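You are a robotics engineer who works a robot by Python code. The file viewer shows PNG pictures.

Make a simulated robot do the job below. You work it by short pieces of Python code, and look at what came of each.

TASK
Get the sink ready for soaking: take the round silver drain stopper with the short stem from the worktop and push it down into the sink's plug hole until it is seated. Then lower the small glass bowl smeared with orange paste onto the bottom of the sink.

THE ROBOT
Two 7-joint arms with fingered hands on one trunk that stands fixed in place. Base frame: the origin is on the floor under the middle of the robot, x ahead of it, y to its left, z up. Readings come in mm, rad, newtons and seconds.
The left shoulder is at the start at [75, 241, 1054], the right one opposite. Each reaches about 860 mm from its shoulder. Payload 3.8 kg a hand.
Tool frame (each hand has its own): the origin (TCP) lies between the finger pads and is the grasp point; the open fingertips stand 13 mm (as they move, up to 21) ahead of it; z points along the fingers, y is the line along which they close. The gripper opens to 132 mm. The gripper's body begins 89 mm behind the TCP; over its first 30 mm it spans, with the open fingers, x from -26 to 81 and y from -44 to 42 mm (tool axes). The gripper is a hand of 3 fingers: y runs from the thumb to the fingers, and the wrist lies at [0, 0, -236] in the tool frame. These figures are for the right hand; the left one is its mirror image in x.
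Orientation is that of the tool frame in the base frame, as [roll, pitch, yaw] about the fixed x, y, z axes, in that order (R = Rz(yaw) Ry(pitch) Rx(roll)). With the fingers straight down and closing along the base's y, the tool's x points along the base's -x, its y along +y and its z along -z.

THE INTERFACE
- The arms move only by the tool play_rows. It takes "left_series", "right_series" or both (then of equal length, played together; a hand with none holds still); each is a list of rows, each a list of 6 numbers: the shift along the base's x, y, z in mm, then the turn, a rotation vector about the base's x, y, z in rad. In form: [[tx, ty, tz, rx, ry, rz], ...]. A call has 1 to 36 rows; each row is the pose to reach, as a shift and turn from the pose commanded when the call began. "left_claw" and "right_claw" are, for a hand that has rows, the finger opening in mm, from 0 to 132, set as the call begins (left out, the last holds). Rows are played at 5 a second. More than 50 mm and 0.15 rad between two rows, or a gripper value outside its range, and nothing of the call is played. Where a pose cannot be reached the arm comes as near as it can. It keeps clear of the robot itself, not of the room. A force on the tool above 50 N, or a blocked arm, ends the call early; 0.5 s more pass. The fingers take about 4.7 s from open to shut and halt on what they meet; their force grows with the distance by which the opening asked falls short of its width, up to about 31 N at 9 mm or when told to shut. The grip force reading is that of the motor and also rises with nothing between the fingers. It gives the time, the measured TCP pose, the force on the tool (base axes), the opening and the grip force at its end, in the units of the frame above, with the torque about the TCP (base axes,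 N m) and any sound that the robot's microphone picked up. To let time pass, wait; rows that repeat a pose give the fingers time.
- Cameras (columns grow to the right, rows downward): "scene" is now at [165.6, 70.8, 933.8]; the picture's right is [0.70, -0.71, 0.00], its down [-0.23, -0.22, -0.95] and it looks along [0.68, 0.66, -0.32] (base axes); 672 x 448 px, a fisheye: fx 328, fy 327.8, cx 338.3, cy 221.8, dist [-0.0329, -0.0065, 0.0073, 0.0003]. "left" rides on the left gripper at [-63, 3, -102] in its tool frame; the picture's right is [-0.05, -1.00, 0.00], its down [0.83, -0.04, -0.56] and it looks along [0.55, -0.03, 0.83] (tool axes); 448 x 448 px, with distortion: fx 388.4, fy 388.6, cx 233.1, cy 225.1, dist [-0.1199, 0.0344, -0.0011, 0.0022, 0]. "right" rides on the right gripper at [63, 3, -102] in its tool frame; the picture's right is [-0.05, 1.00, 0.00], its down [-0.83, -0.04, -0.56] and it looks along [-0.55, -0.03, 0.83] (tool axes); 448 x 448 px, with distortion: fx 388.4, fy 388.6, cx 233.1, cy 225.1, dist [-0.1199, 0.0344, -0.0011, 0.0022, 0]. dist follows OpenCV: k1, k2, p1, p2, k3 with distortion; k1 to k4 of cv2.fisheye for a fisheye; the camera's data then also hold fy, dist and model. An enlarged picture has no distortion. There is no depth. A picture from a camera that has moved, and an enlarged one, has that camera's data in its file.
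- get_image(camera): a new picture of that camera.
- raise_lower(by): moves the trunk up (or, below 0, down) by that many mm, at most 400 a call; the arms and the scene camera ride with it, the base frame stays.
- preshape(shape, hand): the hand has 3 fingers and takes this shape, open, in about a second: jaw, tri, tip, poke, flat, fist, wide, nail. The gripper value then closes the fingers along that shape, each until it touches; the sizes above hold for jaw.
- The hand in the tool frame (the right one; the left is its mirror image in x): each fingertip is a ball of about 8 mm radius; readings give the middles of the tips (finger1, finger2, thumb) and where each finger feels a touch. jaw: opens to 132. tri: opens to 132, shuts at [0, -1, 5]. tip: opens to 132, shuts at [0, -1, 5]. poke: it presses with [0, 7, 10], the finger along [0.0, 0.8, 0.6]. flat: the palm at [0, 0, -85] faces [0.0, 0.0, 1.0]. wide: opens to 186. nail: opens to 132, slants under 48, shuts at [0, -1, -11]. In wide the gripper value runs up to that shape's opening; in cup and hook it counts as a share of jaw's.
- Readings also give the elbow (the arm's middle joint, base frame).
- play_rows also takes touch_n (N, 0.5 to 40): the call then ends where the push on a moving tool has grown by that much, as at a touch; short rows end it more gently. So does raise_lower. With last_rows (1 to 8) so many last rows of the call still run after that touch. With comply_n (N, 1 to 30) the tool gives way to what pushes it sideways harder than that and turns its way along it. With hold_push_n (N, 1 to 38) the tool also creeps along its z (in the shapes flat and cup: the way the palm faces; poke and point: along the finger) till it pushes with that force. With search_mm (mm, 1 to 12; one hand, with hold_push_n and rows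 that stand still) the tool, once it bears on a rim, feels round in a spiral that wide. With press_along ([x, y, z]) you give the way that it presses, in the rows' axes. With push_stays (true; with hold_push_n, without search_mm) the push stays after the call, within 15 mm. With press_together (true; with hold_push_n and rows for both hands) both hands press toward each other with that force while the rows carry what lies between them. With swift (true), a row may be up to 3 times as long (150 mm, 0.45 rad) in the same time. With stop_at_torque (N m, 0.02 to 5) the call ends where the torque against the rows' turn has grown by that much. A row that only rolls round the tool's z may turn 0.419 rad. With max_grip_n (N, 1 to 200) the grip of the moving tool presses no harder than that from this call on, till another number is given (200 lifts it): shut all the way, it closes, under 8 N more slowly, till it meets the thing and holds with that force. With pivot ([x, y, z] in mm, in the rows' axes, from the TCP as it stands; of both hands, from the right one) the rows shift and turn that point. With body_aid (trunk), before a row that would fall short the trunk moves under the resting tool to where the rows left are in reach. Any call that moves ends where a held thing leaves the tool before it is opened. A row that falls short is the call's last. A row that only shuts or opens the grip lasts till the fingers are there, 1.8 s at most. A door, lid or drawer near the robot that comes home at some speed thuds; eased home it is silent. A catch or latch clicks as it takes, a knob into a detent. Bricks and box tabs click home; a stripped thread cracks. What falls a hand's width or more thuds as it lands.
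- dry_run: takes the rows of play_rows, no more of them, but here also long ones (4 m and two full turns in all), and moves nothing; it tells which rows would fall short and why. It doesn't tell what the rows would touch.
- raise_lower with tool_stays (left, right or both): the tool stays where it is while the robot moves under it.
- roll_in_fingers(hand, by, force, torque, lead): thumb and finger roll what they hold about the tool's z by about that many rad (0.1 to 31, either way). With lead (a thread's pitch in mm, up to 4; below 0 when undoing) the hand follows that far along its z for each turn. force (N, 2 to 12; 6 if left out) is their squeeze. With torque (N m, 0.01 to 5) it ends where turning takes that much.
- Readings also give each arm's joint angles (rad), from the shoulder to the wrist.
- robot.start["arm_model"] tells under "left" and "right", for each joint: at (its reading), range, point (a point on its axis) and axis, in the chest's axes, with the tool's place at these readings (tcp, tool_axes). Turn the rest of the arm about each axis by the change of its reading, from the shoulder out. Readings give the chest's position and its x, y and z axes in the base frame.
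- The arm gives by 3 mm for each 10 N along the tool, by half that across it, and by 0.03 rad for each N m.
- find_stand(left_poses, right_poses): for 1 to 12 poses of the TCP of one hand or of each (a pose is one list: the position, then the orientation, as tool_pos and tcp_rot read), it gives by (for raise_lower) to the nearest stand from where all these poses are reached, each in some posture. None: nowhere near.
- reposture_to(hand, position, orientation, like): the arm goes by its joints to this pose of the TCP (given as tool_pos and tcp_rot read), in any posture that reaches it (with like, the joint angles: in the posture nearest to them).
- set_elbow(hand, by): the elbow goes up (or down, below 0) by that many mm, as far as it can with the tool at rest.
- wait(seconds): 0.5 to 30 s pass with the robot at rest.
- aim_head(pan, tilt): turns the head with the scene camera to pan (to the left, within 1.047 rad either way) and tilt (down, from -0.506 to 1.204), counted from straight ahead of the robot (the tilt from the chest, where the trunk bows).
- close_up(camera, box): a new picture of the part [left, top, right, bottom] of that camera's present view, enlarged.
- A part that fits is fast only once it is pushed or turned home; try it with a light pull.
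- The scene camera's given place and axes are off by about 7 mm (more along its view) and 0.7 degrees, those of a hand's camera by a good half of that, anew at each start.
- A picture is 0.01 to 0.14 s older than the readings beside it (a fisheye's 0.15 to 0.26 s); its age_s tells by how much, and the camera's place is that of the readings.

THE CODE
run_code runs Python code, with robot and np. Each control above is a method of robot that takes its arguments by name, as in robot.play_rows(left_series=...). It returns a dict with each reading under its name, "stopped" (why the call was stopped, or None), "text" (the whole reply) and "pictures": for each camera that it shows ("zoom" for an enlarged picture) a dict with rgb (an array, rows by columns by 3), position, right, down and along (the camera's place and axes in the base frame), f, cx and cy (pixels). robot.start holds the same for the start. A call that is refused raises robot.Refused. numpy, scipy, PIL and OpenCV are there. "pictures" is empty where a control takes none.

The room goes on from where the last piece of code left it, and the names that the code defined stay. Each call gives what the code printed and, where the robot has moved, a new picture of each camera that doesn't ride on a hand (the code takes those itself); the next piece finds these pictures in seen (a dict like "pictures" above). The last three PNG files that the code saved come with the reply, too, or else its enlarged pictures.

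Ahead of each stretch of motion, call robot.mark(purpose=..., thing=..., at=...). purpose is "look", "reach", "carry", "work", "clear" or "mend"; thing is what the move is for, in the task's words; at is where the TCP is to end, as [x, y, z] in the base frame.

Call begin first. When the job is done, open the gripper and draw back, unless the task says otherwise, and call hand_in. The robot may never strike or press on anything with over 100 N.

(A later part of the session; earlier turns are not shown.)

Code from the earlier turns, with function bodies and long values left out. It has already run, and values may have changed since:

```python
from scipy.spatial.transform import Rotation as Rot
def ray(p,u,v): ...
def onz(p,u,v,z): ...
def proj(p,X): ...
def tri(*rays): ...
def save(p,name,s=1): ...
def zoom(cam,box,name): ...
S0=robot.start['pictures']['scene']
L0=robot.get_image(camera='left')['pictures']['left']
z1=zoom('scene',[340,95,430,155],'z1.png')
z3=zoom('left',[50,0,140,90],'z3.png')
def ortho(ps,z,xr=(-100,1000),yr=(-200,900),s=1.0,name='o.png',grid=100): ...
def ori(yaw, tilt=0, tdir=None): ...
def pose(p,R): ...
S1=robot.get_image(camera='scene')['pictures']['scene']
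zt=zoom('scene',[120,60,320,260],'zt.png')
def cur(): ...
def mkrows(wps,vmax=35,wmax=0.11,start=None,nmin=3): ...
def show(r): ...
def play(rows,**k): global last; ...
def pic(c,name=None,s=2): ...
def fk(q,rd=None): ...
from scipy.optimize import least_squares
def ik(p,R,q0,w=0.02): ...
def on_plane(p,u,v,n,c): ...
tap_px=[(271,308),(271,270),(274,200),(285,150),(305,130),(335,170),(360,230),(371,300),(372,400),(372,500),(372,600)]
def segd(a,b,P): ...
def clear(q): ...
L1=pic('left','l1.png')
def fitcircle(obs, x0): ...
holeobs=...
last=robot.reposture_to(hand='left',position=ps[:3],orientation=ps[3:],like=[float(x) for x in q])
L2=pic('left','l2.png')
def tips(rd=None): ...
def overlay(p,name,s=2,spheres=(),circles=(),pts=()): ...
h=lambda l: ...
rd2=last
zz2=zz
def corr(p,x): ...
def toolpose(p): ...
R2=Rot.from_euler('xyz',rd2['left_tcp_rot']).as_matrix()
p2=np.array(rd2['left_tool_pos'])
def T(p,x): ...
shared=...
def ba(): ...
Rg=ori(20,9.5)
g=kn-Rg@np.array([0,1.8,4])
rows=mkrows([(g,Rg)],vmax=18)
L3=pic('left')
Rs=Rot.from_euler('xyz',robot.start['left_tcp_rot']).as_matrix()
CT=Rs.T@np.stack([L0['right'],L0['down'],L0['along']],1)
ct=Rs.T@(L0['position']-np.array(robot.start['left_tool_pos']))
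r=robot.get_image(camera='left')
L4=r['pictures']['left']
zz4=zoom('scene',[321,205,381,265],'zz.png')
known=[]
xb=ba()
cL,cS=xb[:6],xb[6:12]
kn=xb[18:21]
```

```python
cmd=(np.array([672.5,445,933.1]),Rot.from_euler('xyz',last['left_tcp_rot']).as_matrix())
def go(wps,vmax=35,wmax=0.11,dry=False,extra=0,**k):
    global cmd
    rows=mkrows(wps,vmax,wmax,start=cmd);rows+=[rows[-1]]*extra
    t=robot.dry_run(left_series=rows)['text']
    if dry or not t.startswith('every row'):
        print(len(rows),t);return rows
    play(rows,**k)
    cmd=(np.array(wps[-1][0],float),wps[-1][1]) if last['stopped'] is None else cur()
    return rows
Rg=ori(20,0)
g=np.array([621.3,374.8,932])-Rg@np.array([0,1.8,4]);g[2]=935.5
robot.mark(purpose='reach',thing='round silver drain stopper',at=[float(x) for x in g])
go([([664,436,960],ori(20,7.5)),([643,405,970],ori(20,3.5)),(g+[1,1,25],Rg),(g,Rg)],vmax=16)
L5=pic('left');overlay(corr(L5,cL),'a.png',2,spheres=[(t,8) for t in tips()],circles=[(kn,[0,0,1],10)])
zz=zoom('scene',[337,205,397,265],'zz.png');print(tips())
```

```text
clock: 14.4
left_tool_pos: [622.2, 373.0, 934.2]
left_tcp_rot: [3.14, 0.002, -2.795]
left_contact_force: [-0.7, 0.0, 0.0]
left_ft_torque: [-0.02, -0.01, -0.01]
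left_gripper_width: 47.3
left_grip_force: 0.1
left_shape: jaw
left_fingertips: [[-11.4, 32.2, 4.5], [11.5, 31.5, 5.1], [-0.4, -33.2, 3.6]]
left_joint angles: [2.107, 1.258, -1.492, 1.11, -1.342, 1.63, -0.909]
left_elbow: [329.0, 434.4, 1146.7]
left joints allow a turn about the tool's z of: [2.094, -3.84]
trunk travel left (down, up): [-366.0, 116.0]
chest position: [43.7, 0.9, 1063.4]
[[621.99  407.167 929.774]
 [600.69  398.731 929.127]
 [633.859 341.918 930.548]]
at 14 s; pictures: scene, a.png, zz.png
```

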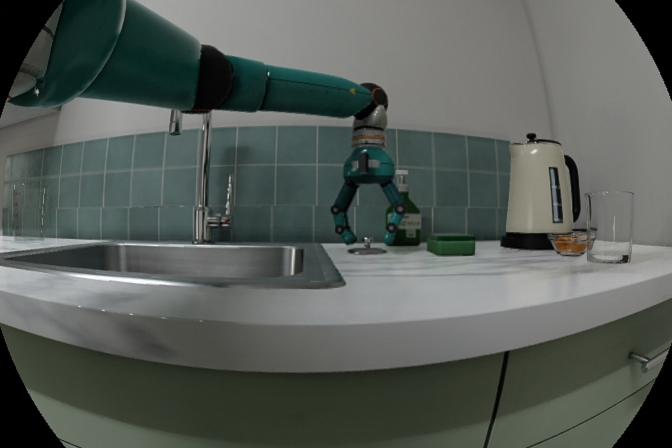

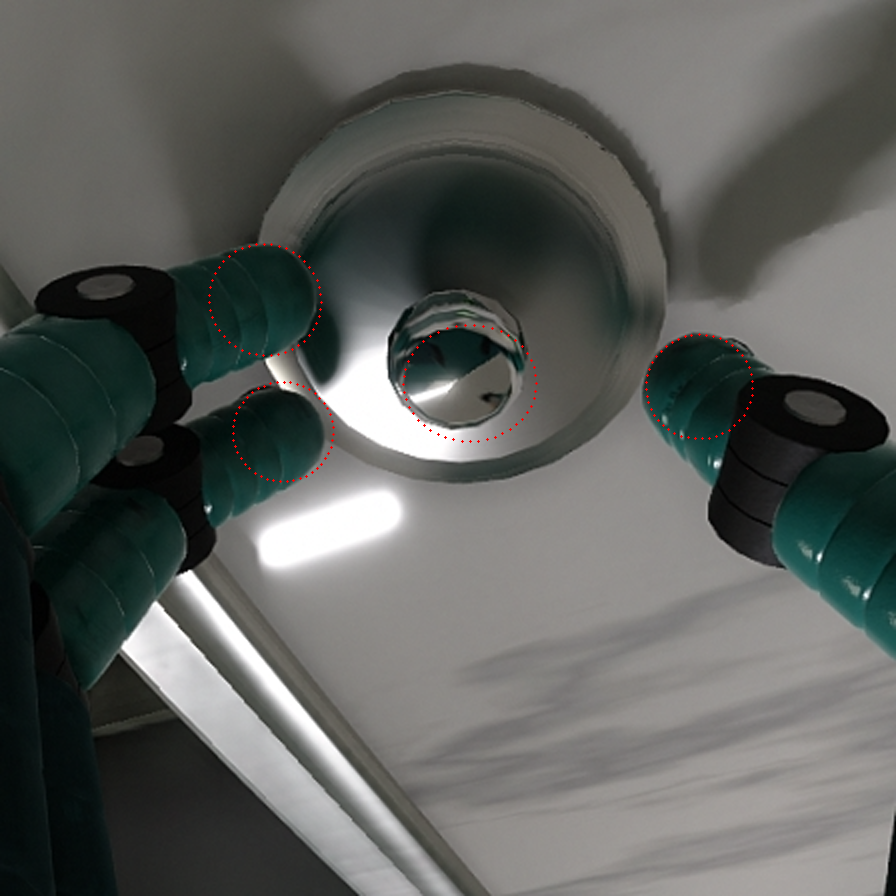

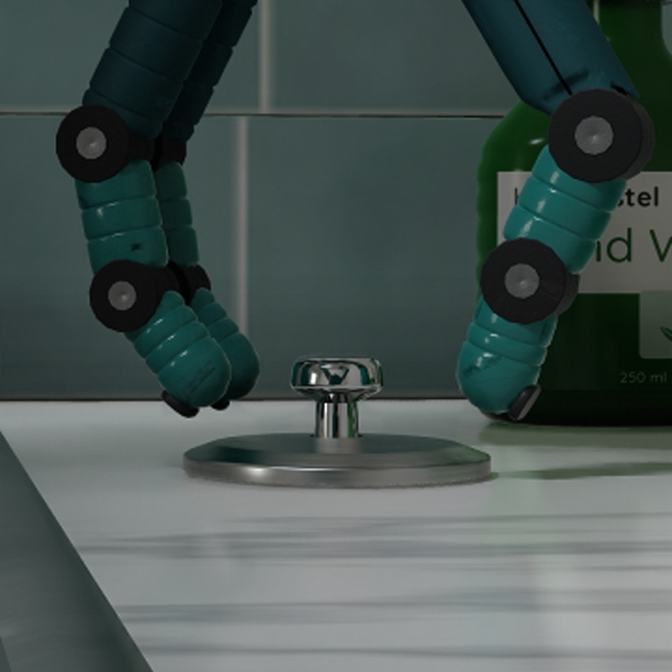

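```python
k2,e=tri(ray(corr(L5,cL),*h([(458,353)])[0]),ray(corr(zz,cS),337,378));print(k2,e,toolpose(L5)[0])
g=k2-Rg@np.array([0,1.8,4]);g[2]=934.3
robot.mark(purpose='reach',thing='round silver drain stopper',at=[float(x) for x in g])
go([(g,Rg)],left_claw=0,max_grip_n=22,extra=7)
L6=pic('left','a.png')
zz=zoom('scene',[337,205,397,265],'zz.png');print(tips())
```

```text
[625.365 377.993 930.975] [np.float64(0.3533356249111484), np.float64(0.3533356249109752)] [622.328 373.463 935.102]
clock: 16.5
left_tool_pos: [626.0, 376.8, 933.4]
left_tcp_rot: [3.14, 0.002, -2.795]
left_contact_force: [-0.4, -0.6, 0.6]
left_mean force: [0.08, -0.01, 0.0]
left_ft_torque: [-0.01, -0.02, -0.03]
left_gripper_width: 11.9
left_grip_force: 21.8
left_shape: jaw
left_fingertips: [[-12.4, 13.0, 5.2], [11.4, 13.2, 4.3], [0.5, -13.8, 3.1]]
left_touch: [[-8.3, 8.2, 4.5], [8.0, 9.3, 5.2], [-0.7, -7.2, 3.5]]
left_joint angles: [2.103, 1.248, -1.492, 1.082, -1.346, 1.63, -0.927]
left_elbow: [335.7, 433.7, 1143.8]
left joints allow a turn about the tool's z of: [2.094, -4.014]
trunk travel left (down, up): [-366.0, 116.0]
chest position: [43.7, 0.9, 1063.4]
[[633.254 393.25  928.246]
 [610.8   385.352 929.098]
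 [630.222 363.658 930.277]]
at 17 s; pictures: scene, a.png, zz.png
```

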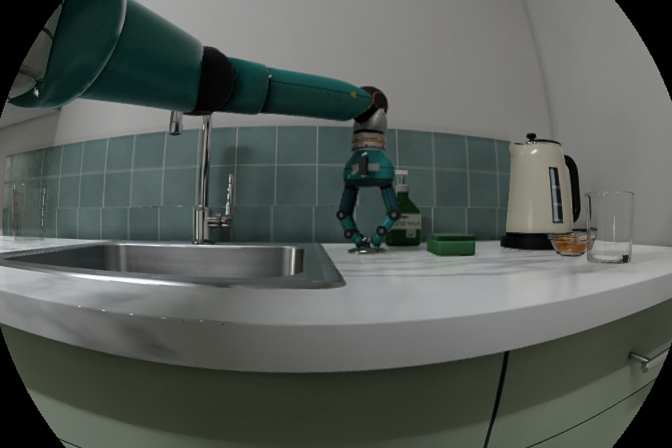

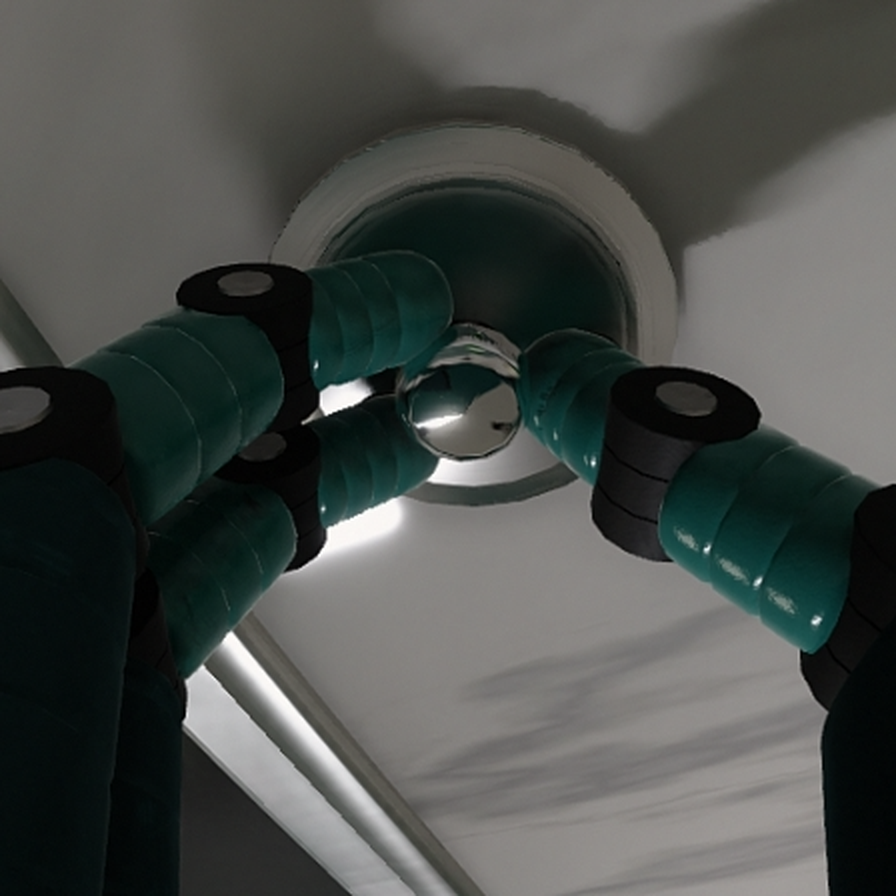

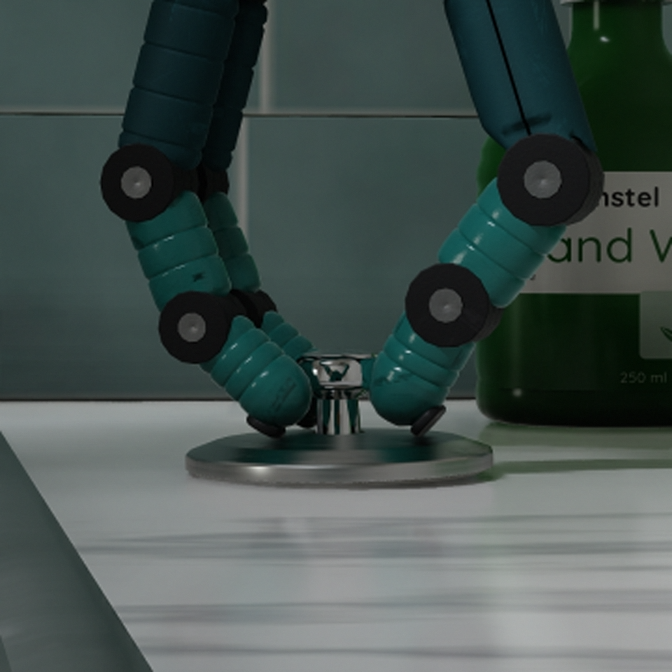

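```python
ortho([corr(S1,cS),corr(L1,cL),corr(L0,cL)],915,xr=(0,750),yr=(150,900),s=1.2,name='o1.png',grid=50)
ortho([corr(L1,cL),corr(L0,cL)],748,xr=(0,750),yr=(150,900),s=1.2,name='o2.png',grid=50)
hole,_=fitcircle([(corr(p,cL),l) for p,l in holeobs],[366,590,740,45]);print(hole)
tap=np.array([on_plane(corr(zt,cS),u,v,[1,-1,0],hole[0]-hole[1]) for u,v in tap_px]);print(tap)
print(tri(ray(corr(S0,cS),198,22),ray(corr(zt,cS),271,308)))
```

```text
[359.646 588.729 747.174  45.377]
[[ 370.241  599.325 1114.795]
 [ 370.2    599.284 1138.945]
 [ 373.021  602.104 1185.189]
 [ 383.997  613.081 1224.97 ]
 [ 405.873  634.956 1254.4  ]
 [ 444.15   673.233 1252.081]
 [ 482.356  711.44  1227.499]
 [ 501.528  730.612 1177.309]
 [ 503.592  732.675 1090.685]
 [ 503.851  732.934 1003.127]
 [ 504.11   733.194  915.425]]
(array([ 371.53 ,  602.389, 1115.64 ]), [np.float64(0.11242265788635063), np.float64(0.11242265788629734)])
at 17 s; pictures: o1.png, o2.png
```

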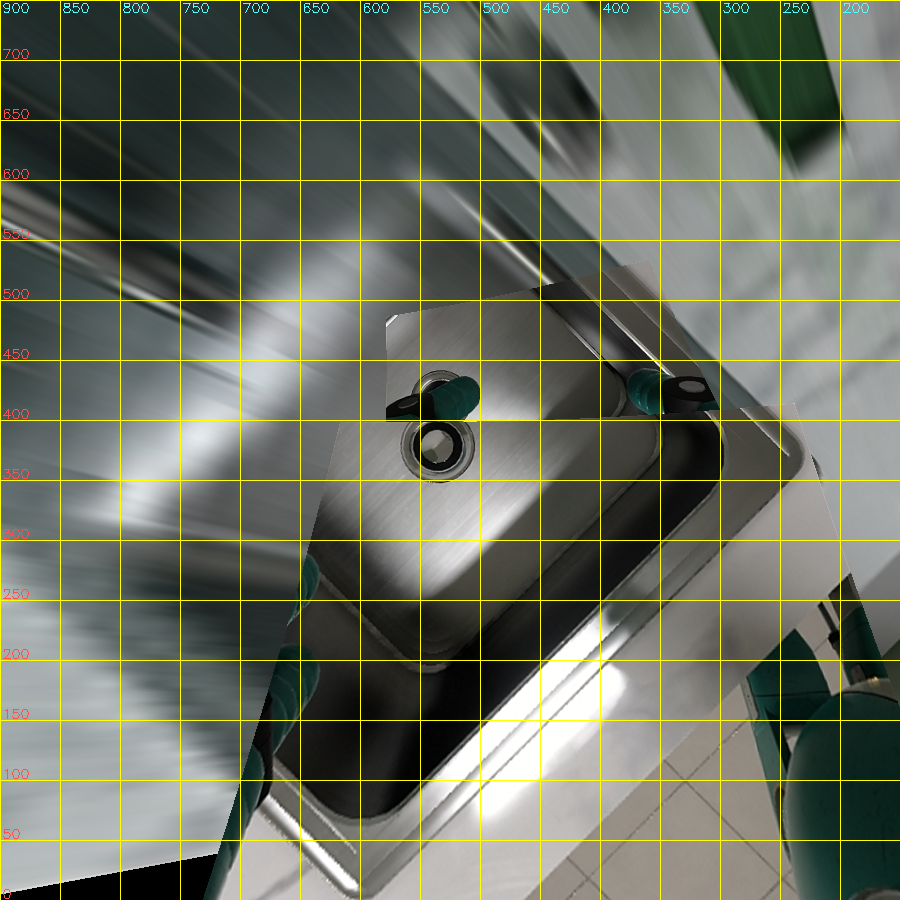

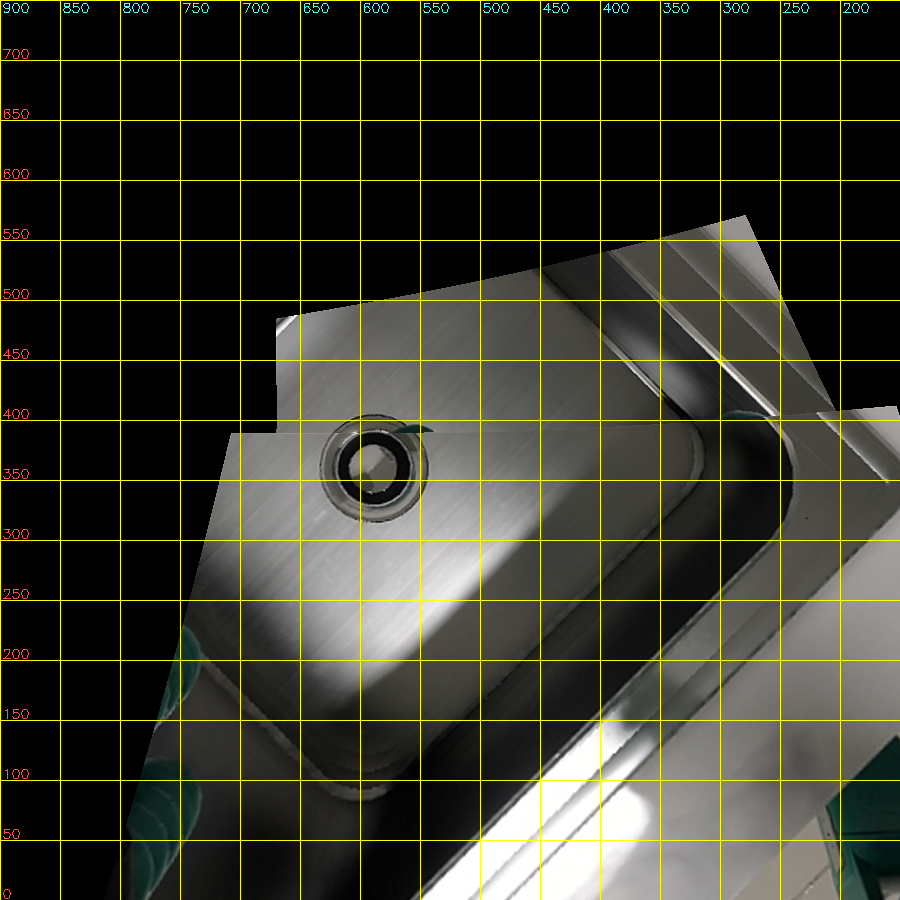

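```python
robot.mark(purpose='carry',thing='round silver drain stopper',at=[360,587,770])
go([([618,378,968],Rg),([470,415,975],Rg),([392,438,925],Rg),([378,462,815],Rg)],vmax=32)
L7=pic('left','a.png')
print(clear(np.array(last['left_joint angles'])))
```

```text
clock: 19.9
left_tool_pos: [379.6, 462.3, 813.8]
left_tcp_rot: [3.14, 0.001, -2.797]
left_contact_force: [-0.9, 0.3, -0.8]
left_ft_torque: [0.0, 0.03, 0.01]
left_gripper_width: 11.9
left_grip_force: 21.4
left_shape: jaw
left_fingertips: [[-12.3, 12.3, 4.6], [11.4, 13.2, 4.3], [0.5, -13.8, 3.1]]
left_touch: [[-7.6, 8.1, 4.0], [8.1, 8.3, 4.9], [0.1, -7.8, 4.4]]
left_joint angles: [1.82, 2.03, -1.637, 2.07, -1.426, 1.194, -0.813]
left_elbow: [109.8, 546.8, 1155.5]
left joints allow a turn about the tool's z of: [2.094, -3.665]
trunk travel left (down, up): [-366.0, 116.0]
chest position: [43.5, -0.9, 1065.3]
135.87212867523385
at 20 s; pictures: scene, a.png
```

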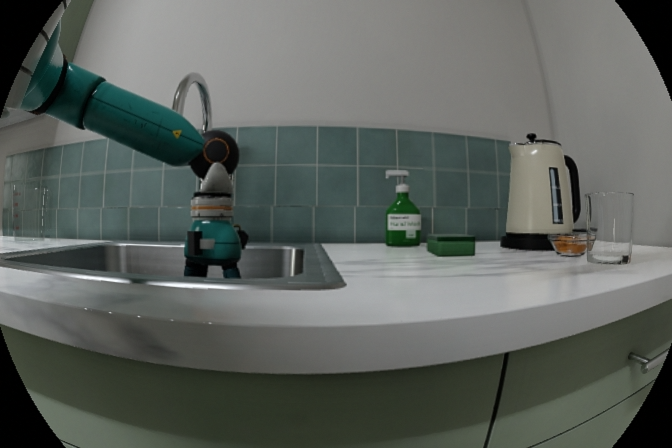

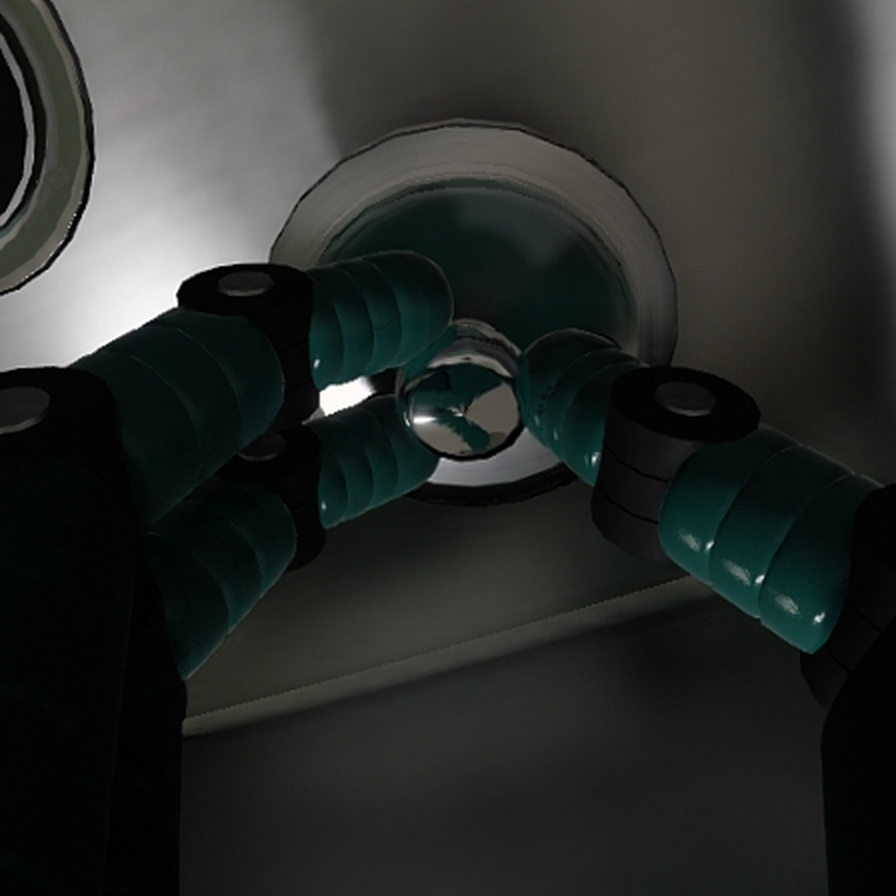

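```python
holeobs.append((L7,h([(62,3),(82,50),(94,140),(88,200),(75,235),(45,272),(5,293)])))
hole,e=fitcircle([(corr(p,cL),l) for p,l in holeobs],[366,590,740,45]);print(hole,e)
go([([345,535,797],Rg)],vmax=22)
L8=pic('left','a.png')
print(clear(np.array(last['left_joint angles'])))
zz=zoom('scene',[90,70,250,230],'zz.png')
```

```text
[359.239 590.004 743.648  45.54 ] 1.8626489774585693
clock: 21.7
left_tool_pos: [344.5, 535.3, 796.2]
left_tcp_rot: [3.14, 0.001, -2.795]
left_contact_force: [-0.1, -0.1, 0.3]
left_ft_torque: [0.03, -0.04, 0.01]
left_gripper_width: 11.9
left_grip_force: 22.2
left_shape: jaw
left_fingertips: [[-12.3, 12.3, 4.6], [11.4, 13.2, 4.3], [0.5, -13.8, 3.1]]
left_touch: [[-7.4, 7.7, 5.2], [8.0, 8.7, 5.6], [-0.1, -7.7, 3.6]]
left_joint angles: [1.847, 2.147, -1.798, 1.963, -1.401, 1.115, -1.07]
left_elbow: [72.7, 543.6, 1161.6]
left joints allow a turn about the tool's z of: [1.92, -4.014]
trunk travel left (down, up): [-366.0, 116.0]
chest position: [43.5, -1.0, 1065.0]
107.61357442685616
at 22 s; pictures: scene, a.png, zz.png
```

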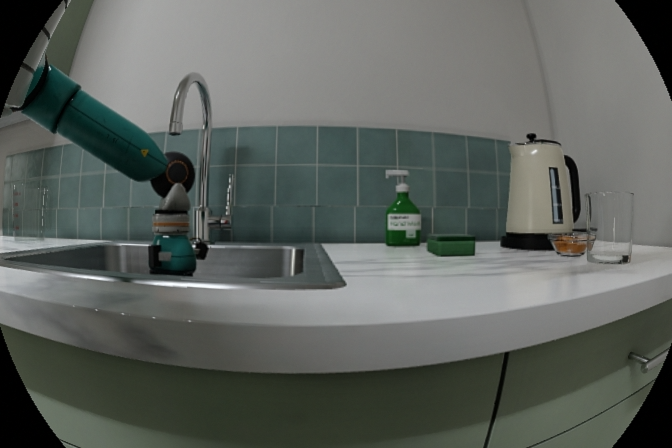

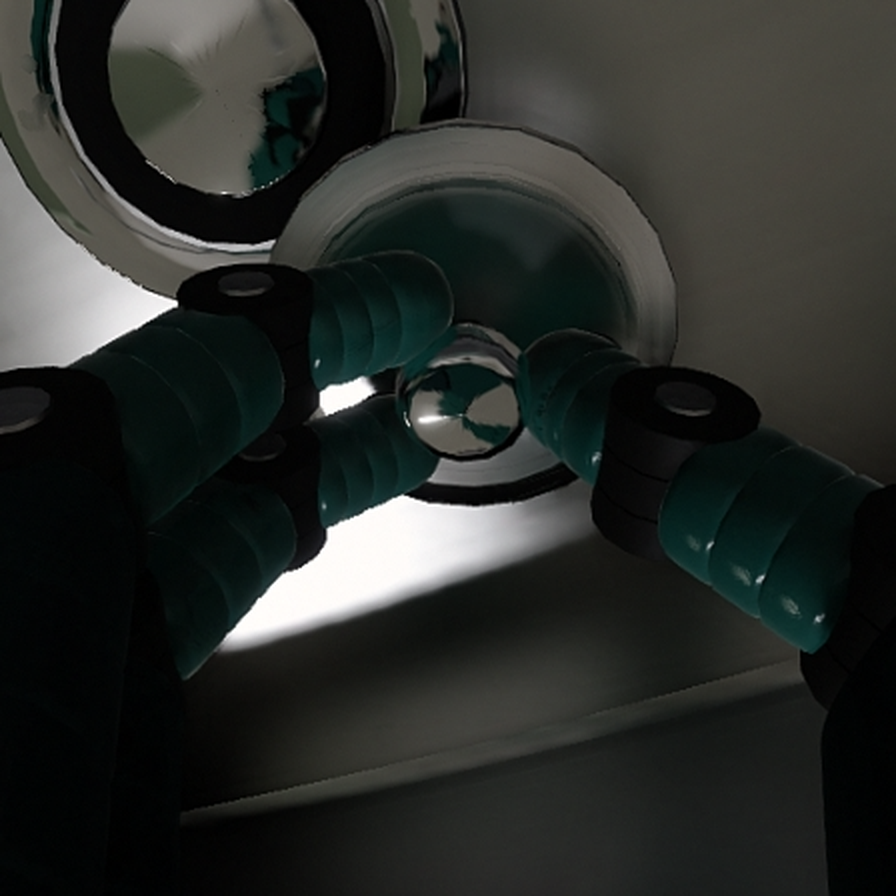

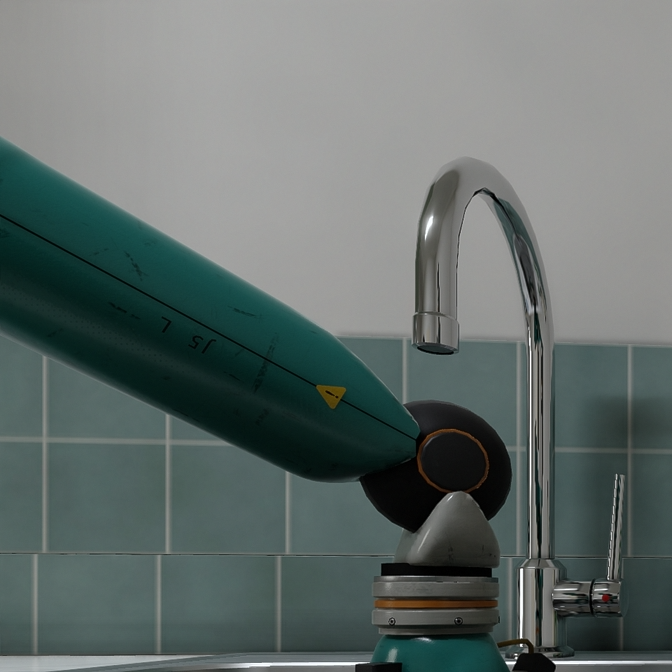

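```python
holeobs.append((L8,h([(2,140),(25,187),(65,233),(110,268),(170,296),(468,90),(466,45),(456,3)])))
hole,e=fitcircle([(corr(p,cL),l) for p,l in holeobs],[366,590,740,45]);print('flange',hole,e)
print('flange near',fitcircle([(corr(p,cL),l) for p,l in holeobs[1:]],[366,590,740,45]))
inner=[(z3,[(156,115),(165,78),(205,56),(250,64),(290,105),(305,160),(295,198),(250,221),(205,210),(168,168)]),
       (L8,h([(108,70),(116,20),(112,110),(145,160),(180,184),(245,195),(290,174),(320,125),(328,85),(312,35),(288,3)]))]
print('inner',fitcircle([(corr(p,cL),l) for p,l in inner],[360,590,740,20]))
blk=[(z3,[(118,100),(132,42),(165,13),(210,6),(290,42),(335,110),(347,170),(330,225),(262,260),(200,246),(140,185)]),
       (L8,h([(56,30),(60,100),(95,175),(150,220),(215,242),(265,242),(384,100),(382,55),(364,5)]))]
print('black',fitcircle([(corr(p,cL),l) for p,l in blk],[360,590,740,30]))
Lc=corr(L8,cL);t8,R8=toolpose(L8)
st=[ray(Lc,*uv) for uv in h([(271,255),(297,202),(340,159),(395,131),(460,119),(525,126),(585,150),(635,190),(668,243),(678,300),(672,358),(570,482),(510,502),(455,505),(410,496)])]
def f(x): return [np.linalg.norm((o+d*(x[2]-o[2])/d[2])[:2]-x[:2])-34 for o,d in st]
s=least_squares(f,t8-[0,0,20]);print('stopper',s.x,np.abs(s.fun).max(),s.x-t8,t8,cmd[0])
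zh=zoom('left',[0,0,240,240],'zh.png')
overlay(Lc,'a.png',2,circles=[(hole[:3],[0,0,1],hole[3]),(hole[:3],[0,0,1],34),(s.x,[0,0,1],34)])
```

```text
flange [358.578 590.921 741.92   45.755] 1.9889695272975132
flange near (array([358.13 , 591.665, 740.802,  46.011]), np.float64(2.0721164004800485))
inner (array([357.841, 593.11 , 738.231,  20.825]), np.float64(1.8199223540612977))
black (array([358.422, 592.343, 738.926,  31.447]), np.float64(1.9766657135642554))
stopper [345.747 536.67  780.736] 0.27413444082169036 [  0.814   2.044 -15.392] [344.933 534.625 796.129] [345. 535. 797.]
at 22 s; pictures: zh.png, a.png
```

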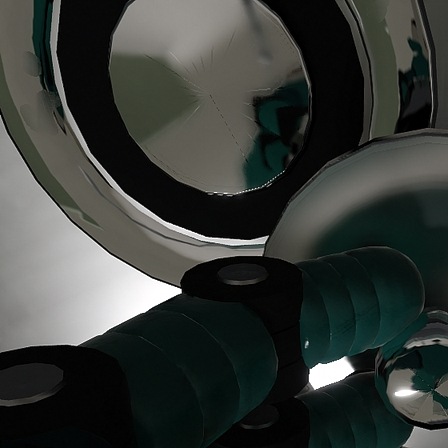

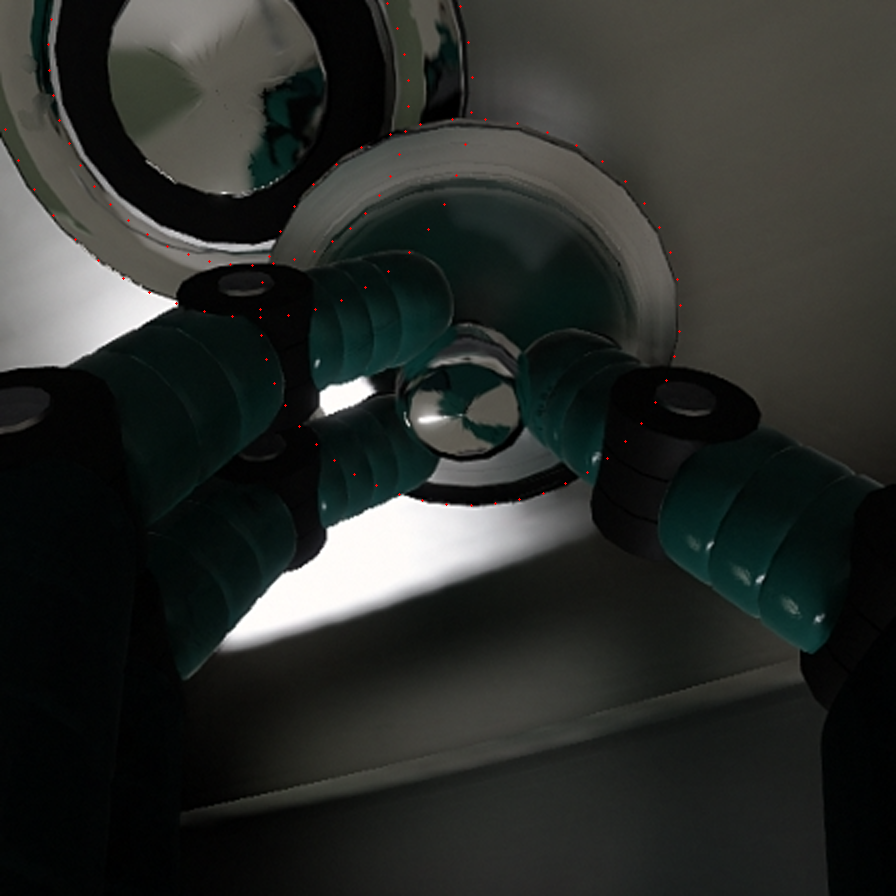

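```python
robot.mark(purpose='carry',thing='round silver drain stopper',at=[358.7,589.8,763])
go([([356,580,785],Rg),([358.7,589.8,776],Rg)],vmax=16)
L9=pic('left','a.png')
zz=zoom('scene',[90,70,250,230],'zz.png')
```

```text
clock: 23.5
left_tool_pos: [361.0, 591.7, 776.9]
left_tcp_rot: [3.14, 0.002, -2.795]
left_contact_force: [-1.0, 0.0, -0.4]
left_ft_torque: [-0.05, 0.0, 0.0]
left_gripper_width: 11.9
left_grip_force: 22.1
left_shape: jaw
left_fingertips: [[-12.3, 12.3, 4.6], [11.4, 13.2, 4.3], [0.5, -13.8, 3.1]]
left_touch: [[-8.1, 7.7, 4.9], [7.6, 8.7, 4.9], [0.1, -7.9, 3.7]]
left_joint angles: [1.798, 2.065, -1.847, 1.723, -1.3, 1.052, -1.276]
left_elbow: [98.3, 551.1, 1154.1]
left joints allow a turn about the tool's z of: [1.745, -4.189]
trunk travel left (down, up): [-366.0, 116.0]
chest position: [43.4, -1.0, 1065.0]
at 23 s; pictures: scene, a.png, zz.png
```

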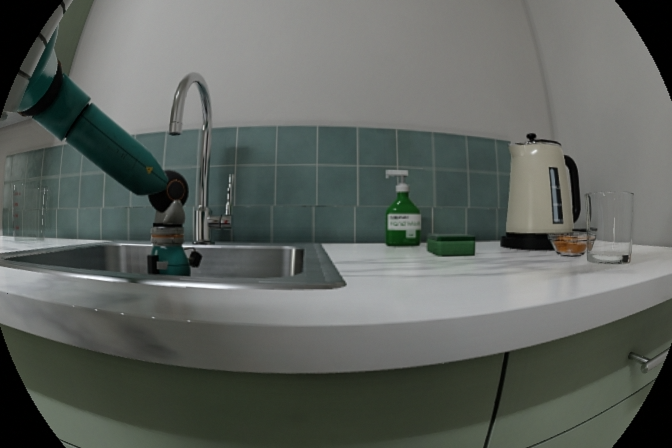

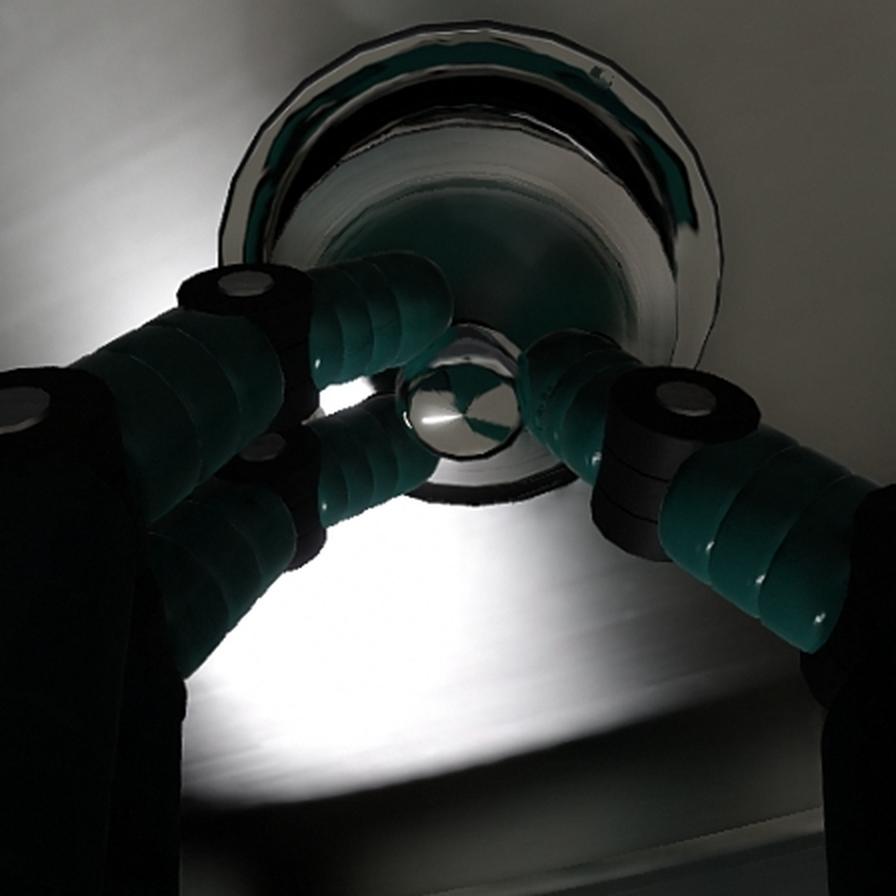

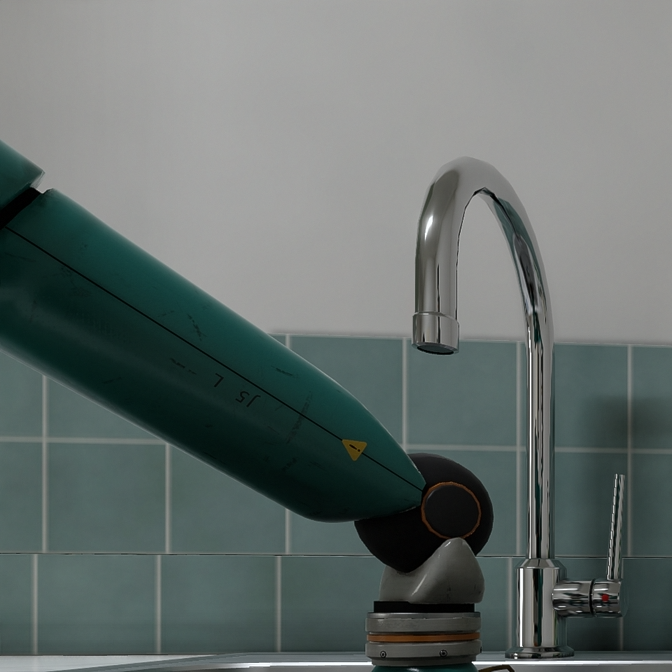

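```python
holeobs.append((L9,h([(219,255),(230,185),(262,122),(315,68),(375,36),(440,21),(505,22),(575,42),(640,81),(690,135),(718,205),(724,275),(714,335),(703,370)])))
t9,R9=toolpose(L9);print(t9,cmd[0])
for sel in (holeobs,holeobs[2:],holeobs[3:]):
    print(fitcircle([(corr(p,cL),l) for p,l in sel],[366,590,740,45]))
def fitfix(p,px,r,x0):
    rr=[ray(corr(p,cL),*uv) for uv in px]
    s=least_squares(lambda x:[np.linalg.norm((o+d*(x[2]-o[2])/d[2])[:2]-x[:2])-r for o,d in rr],x0);return s.x
stpx=h([(271,255),(297,202),(340,159),(395,131),(460,119),(525,126),(585,150),(635,190),(668,243),(678,300),(672,358),(570,482),(510,502),(455,505),(410,496)])
for r_ in (45,45.5,46): print(r_,fitfix(L9,holeobs[-1][1],r_,[358,591,741]))
for r_ in (34,34.5,35): print(r_,fitfix(L9,stpx,r_,[358,591,751]))
```

```text
[360.082 589.913 776.306] [358.7 589.8 776. ]
(array([359.476, 590.994, 742.81 ,  46.141]), np.float64(2.448552148535015))
(array([360.367, 591.707, 743.394,  46.263]), np.float64(1.5299157232790108))
(array([362.065, 592.169, 748.179,  44.721]), np.float64(0.691098907900404))
45 [361.837 592.012 747.284]
45.5 [361.294 591.772 745.858]
46 [360.751 591.533 744.432]
34 [360.901 591.953 760.899]
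34.5 [360.168 591.635 759.212]
35 [359.436 591.318 757.525]
at 23 s; pictures: none, as the robot has not moved
```

```python
robot.mark(purpose='work',thing='round silver drain stopper',at=[360.5,590,762])
rows=[[0.8,0.3,-z,0,0,0] for z in (2,4,6,7.5,9,10.5,12,13.5,15,16.5,18,19.5,21)]
play(rows,touch_n=5)
L10=pic('left','a.png');print(toolpose(L10)[0])
```

```text
clock: 26.4
left_tool_pos: [360.0, 589.2, 761.6]
left_tcp_rot: [3.14, 0.002, -2.795]
left_contact_force: [-0.2, 0.1, 1.0]
left_ft_torque: [0.04, -0.01, 0.0]
left_gripper_width: 12.2
left_grip_force: 22.4
left_shape: jaw
left_fingertips: [[-12.3, 12.3, 4.6], [11.4, 13.2, 4.3], [0.8, -13.2, 2.9]]
left_touch: [[-7.8, 8.0, 3.5], [8.0, 9.1, 3.7], [-1.0, -7.2, 3.2]]
left_joint angles: [1.77, 2.042, -1.866, 1.719, -1.299, 1.002, -1.272]
left_elbow: [106.2, 547.9, 1145.8]
left joints allow a turn about the tool's z of: [1.745, -4.189]
trunk travel left (down, up): [-366.0, 116.0]
chest position: [43.3, -1.2, 1065.0]
stopped in row 12 (left hand): the force on the tool changed by as much as was asked; the commanded pose now lies on the row's line, as far along as the tool got
[359.045 590.768 763.625]
at 26 s; pictures: scene, a.png
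```

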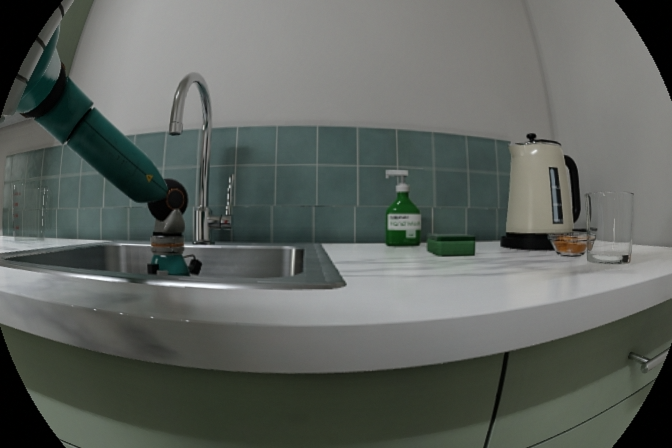

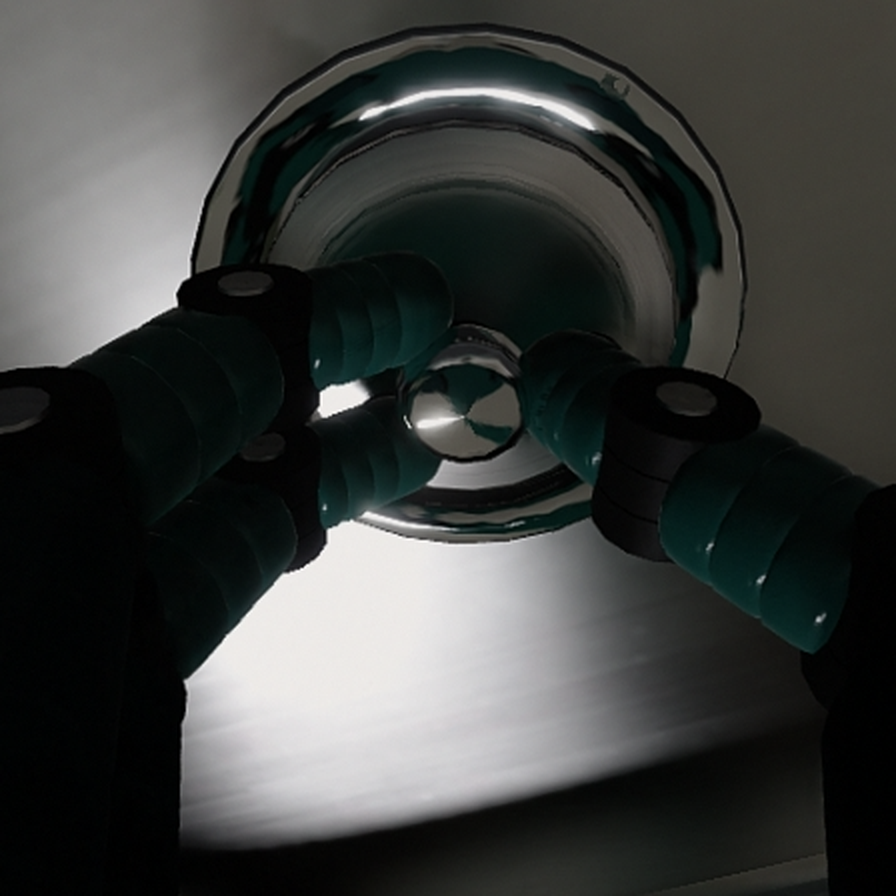

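```python
fl=h([(191,270),(203,205),(238,138),(290,85),(360,42),(435,24),(500,24),(575,42),(650,80),(712,155),(742,230),(748,295),(738,360),(580,521),(520,539),(460,543),(410,537),(365,523)])
sp=h([(272,258),(298,206),(340,163),(395,135),(460,123),(525,130),(585,154),(633,193),(666,245),(677,300),(672,358),(570,485),(510,505),(455,508),(410,498)])
for r_ in (45,45.5,46): print(r_,fitfix(L10,fl,r_,[358,591,741]))
for r_ in (34,34.5,35): print(r_,fitfix(L10,sp,r_,[358,591,751]))
zh=zoom('left',[85,0,385,300],'zh.png');save(zh,'zh.png',2)
```

```text
45 [361.239 593.43  747.813]
45.5 [360.702 593.199 746.533]
46 [360.164 592.967 745.253]
34 [359.318 592.601 748.213]
34.5 [358.578 592.283 746.525]
35 [357.839 591.964 744.837]
at 26 s; pictures: zh.png
```

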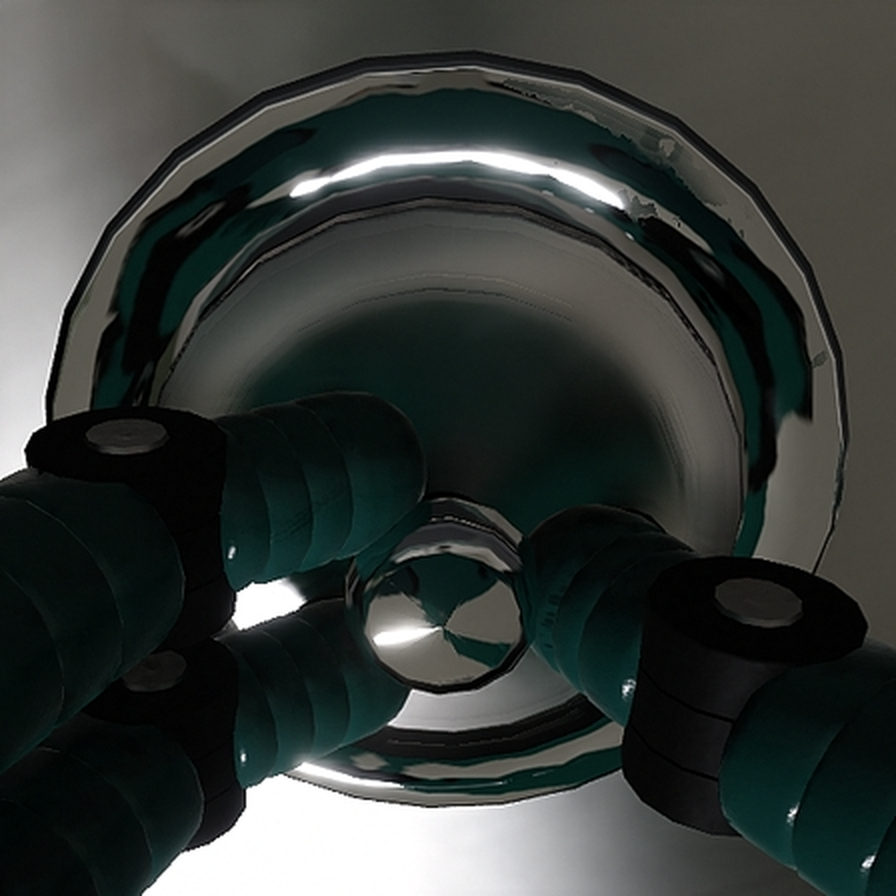

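```python
rows=[[0.8,0.3,0,0,0,0]]+[[1.5,0.6,0,0,0,0]]*9
play(rows,hold_push_n=18)
L11=pic('left','a.png');print(toolpose(L11)[0])
zh=zoom('left',[85,0,385,300],'zh.png');save(zh,'zh.png',2)
```

```text
clock: 28.5
left_tool_pos: [360.6, 589.3, 761.9]
left_tcp_rot: [3.14, 0.001, -2.795]
left_contact_force: [-4.5, -2.1, 16.5]
left_mean force: [-4.97, -3.04, 17.04]
left_ft_torque: [-0.02, 0.09, -0.01]
left_gripper_width: 12.5
left_grip_force: 21.9
left_shape: jaw
left_fingertips: [[-12.3, 11.5, 4.2], [12.4, 12.6, 3.9], [0.8, -13.2, 2.9]]
left_touch: [[-8.6, 9.3, 4.5], [9.3, 10.1, 5.4], [-0.3, -8.6, 4.2]]
left_joint angles: [1.763, 2.032, -1.866, 1.709, -1.292, 0.997, -1.276]
left_elbow: [111.5, 546.2, 1152.1]
left joints allow a turn about the tool's z of: [1.745, -4.189]
trunk travel left (down, up): [-366.0, 116.0]
chest position: [41.5, -1.6, 1065.0]
[359.335 589.936 760.352]
at 29 s; pictures: scene, a.png, zh.png
```

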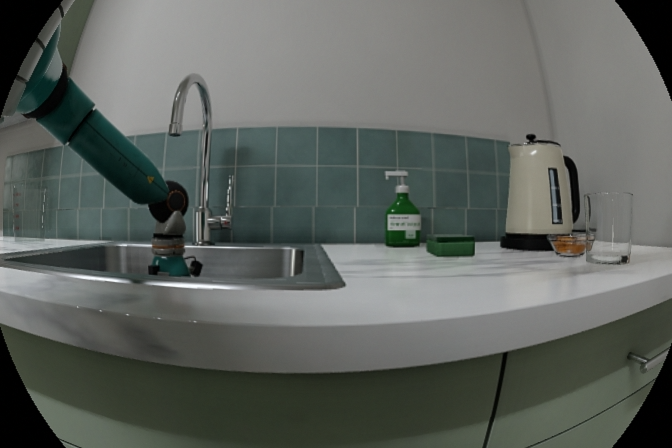

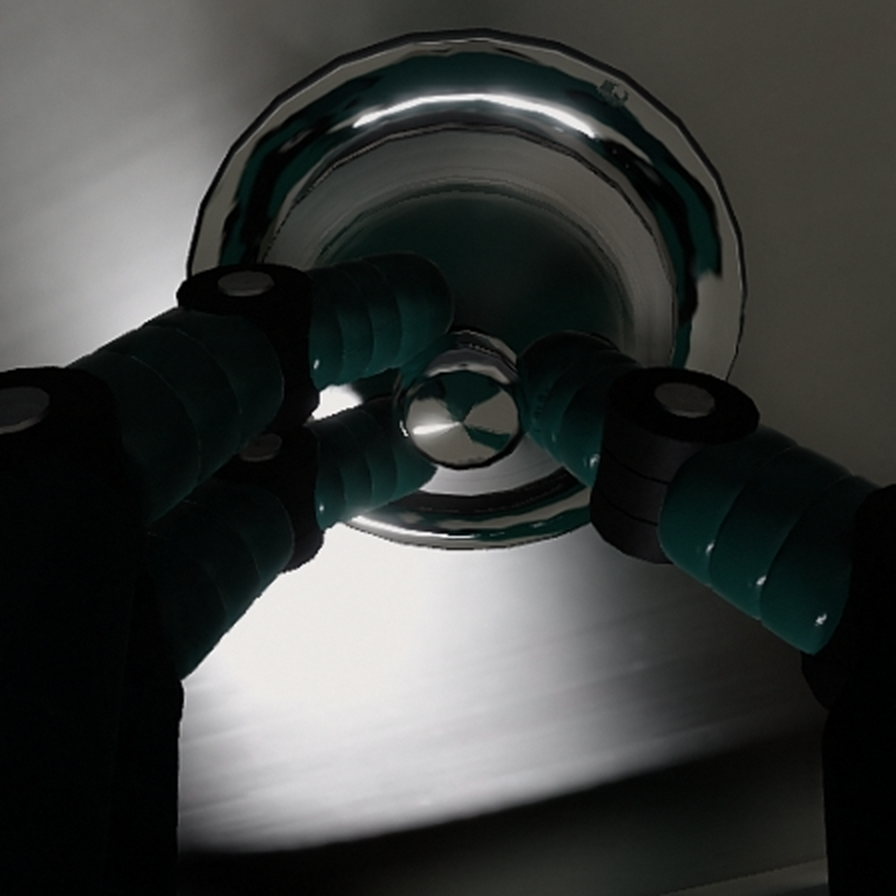

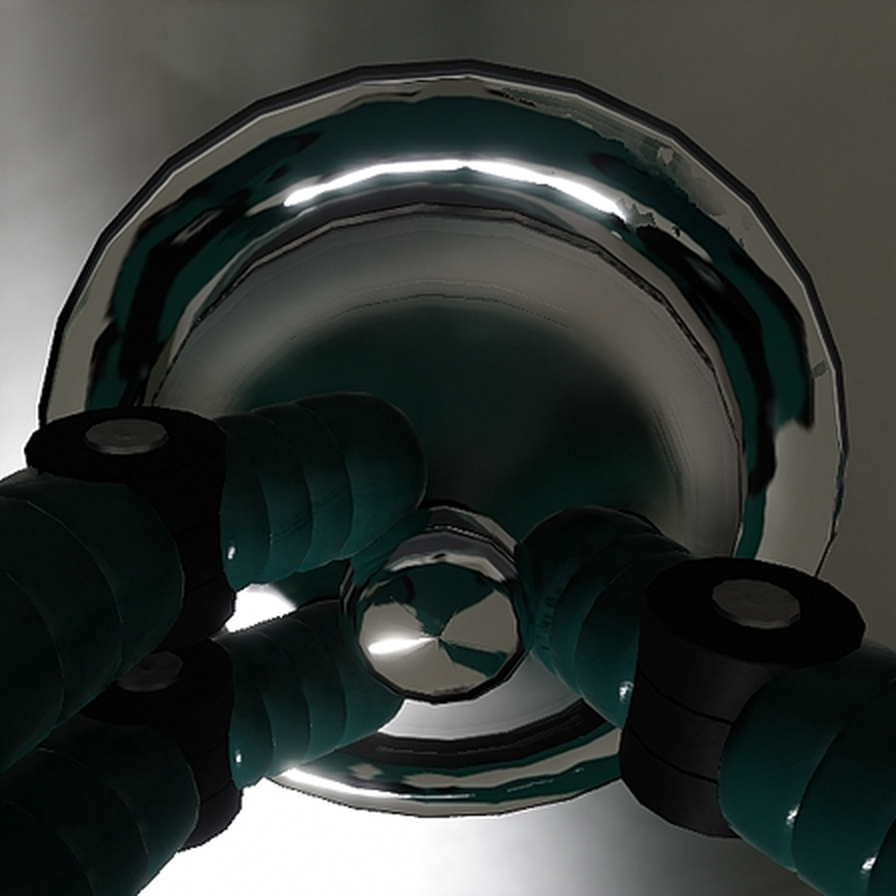

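```python
fl11=h([(187,275),(200,210),(235,143),(287,90),(357,47),(432,29),(497,29),(572,47),(647,85),(710,160),(741,235),(748,300),(737,365),(578,527),(517,545),(457,550),(405,543),(345,524)])
holeobs2=holeobs+[(L10,fl)]
stA=[(L2,h([(379,265),(385,210),(420,155),(470,122),(520,115),(575,128),(625,168),(650,215),(654,265),(640,320),(600,368),(545,391),(490,391),(435,368),(395,325)]))]
stB=[(L5,h([(260,240),(283,180),(330,130),(390,100),(450,91),(520,98),(575,123),(630,168),(660,225),(667,285),(660,330),(620,410),(570,452),(520,475),(460,482),(400,470),(345,440)]))]
allp=[p for p,l in holeobs2+stA+stB]
def cres(p,l,c,r,xc,dp):
    q=corr(p,xc);q['position']=q['position']+dp
    out=[]
    for uv in l:
        o,d=ray(q,*uv);t=(c[2]-o[2])/d[2];out.append((np.linalg.norm((o+d*t)[:2]-c[:2])-r)/(0.2+t*0.0012))
    return out
zz5=None
def f(x):
    c={'L':x[:6],'S':x[6:12]};res=[]
    for cam,p,uv,X,s in known:
        o,d=ray(corr(p,c[cam]),*uv);res+=list(np.cross(X-o,d)/(s*1.5))
    H=x[12:16];A=x[16:18];B=x[18:20];zr=x[20];rs_=x[21];dp=x[22:].reshape(-1,3)
    for i,(p,l) in enumerate(holeobs2): res+=cres(p,l,H[:3],H[3],x[:6],dp[i])
    res+=cres(*stA[0],np.r_[A,zr],rs_,x[:6],dp[-2]);res+=cres(*stB[0],np.r_[B,zr],rs_,x[:6],dp[-1])
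    for uv in [(216,544),(473,544)]:
        o,d=ray(corr(zz2,c['S']),*uv);v=np.r_[A,zr]-o;t=v@d
        res+=[(np.linalg.norm(v-t*d)-rs_)/0.2,(v-t*d)[2]/0.7]
    return np.r_[res,x[:3]/4,x[3:6]/0.007,x[6:9]/5,x[9:12]/0.008,dp.ravel()/0.8]
x0=np.r_[cL,cS,360,592,744,45.5,671,447,625,378,914,34,np.zeros(3*len(allp))]
s=least_squares(f,x0,x_scale='jac');print(s.x[:22],np.abs(s.fun).max());print(s.x[22:].reshape(-1,3))
cL_old=cL;cL=s.x[:6];cS=s.x[6:12];rF=s.x[15];rS=s.x[21]
print(fitfix(L10,fl,rF,[358,591,741]),fitfix(L10,sp,rS,[358,591,751]))
```

```text
[ -1.724   5.359   7.752   0.006  -0.005   0.005   0.639   1.384  -4.992   0.001   0.008  -0.003 360.265 592.231 743.369  45.789 671.945 447.196
 624.855 377.931 913.274  34.183] 2.7479424192323627
[[-0.65  -0.505 -0.036]
 [ 0.872  0.282 -0.053]
 [-0.628  1.203  0.307]
 [ 0.025 -0.723  0.242]
 [-0.115  0.507  0.073]
 [ 0.496 -0.765 -0.533]
 [ 0.378 -0.186 -0.728]
 [ 0.     0.    -0.44 ]]
[359.771 593.023 743.945] [358.387 592.35  745.7  ]
at 29 s; pictures: none, as the robot has not moved
```

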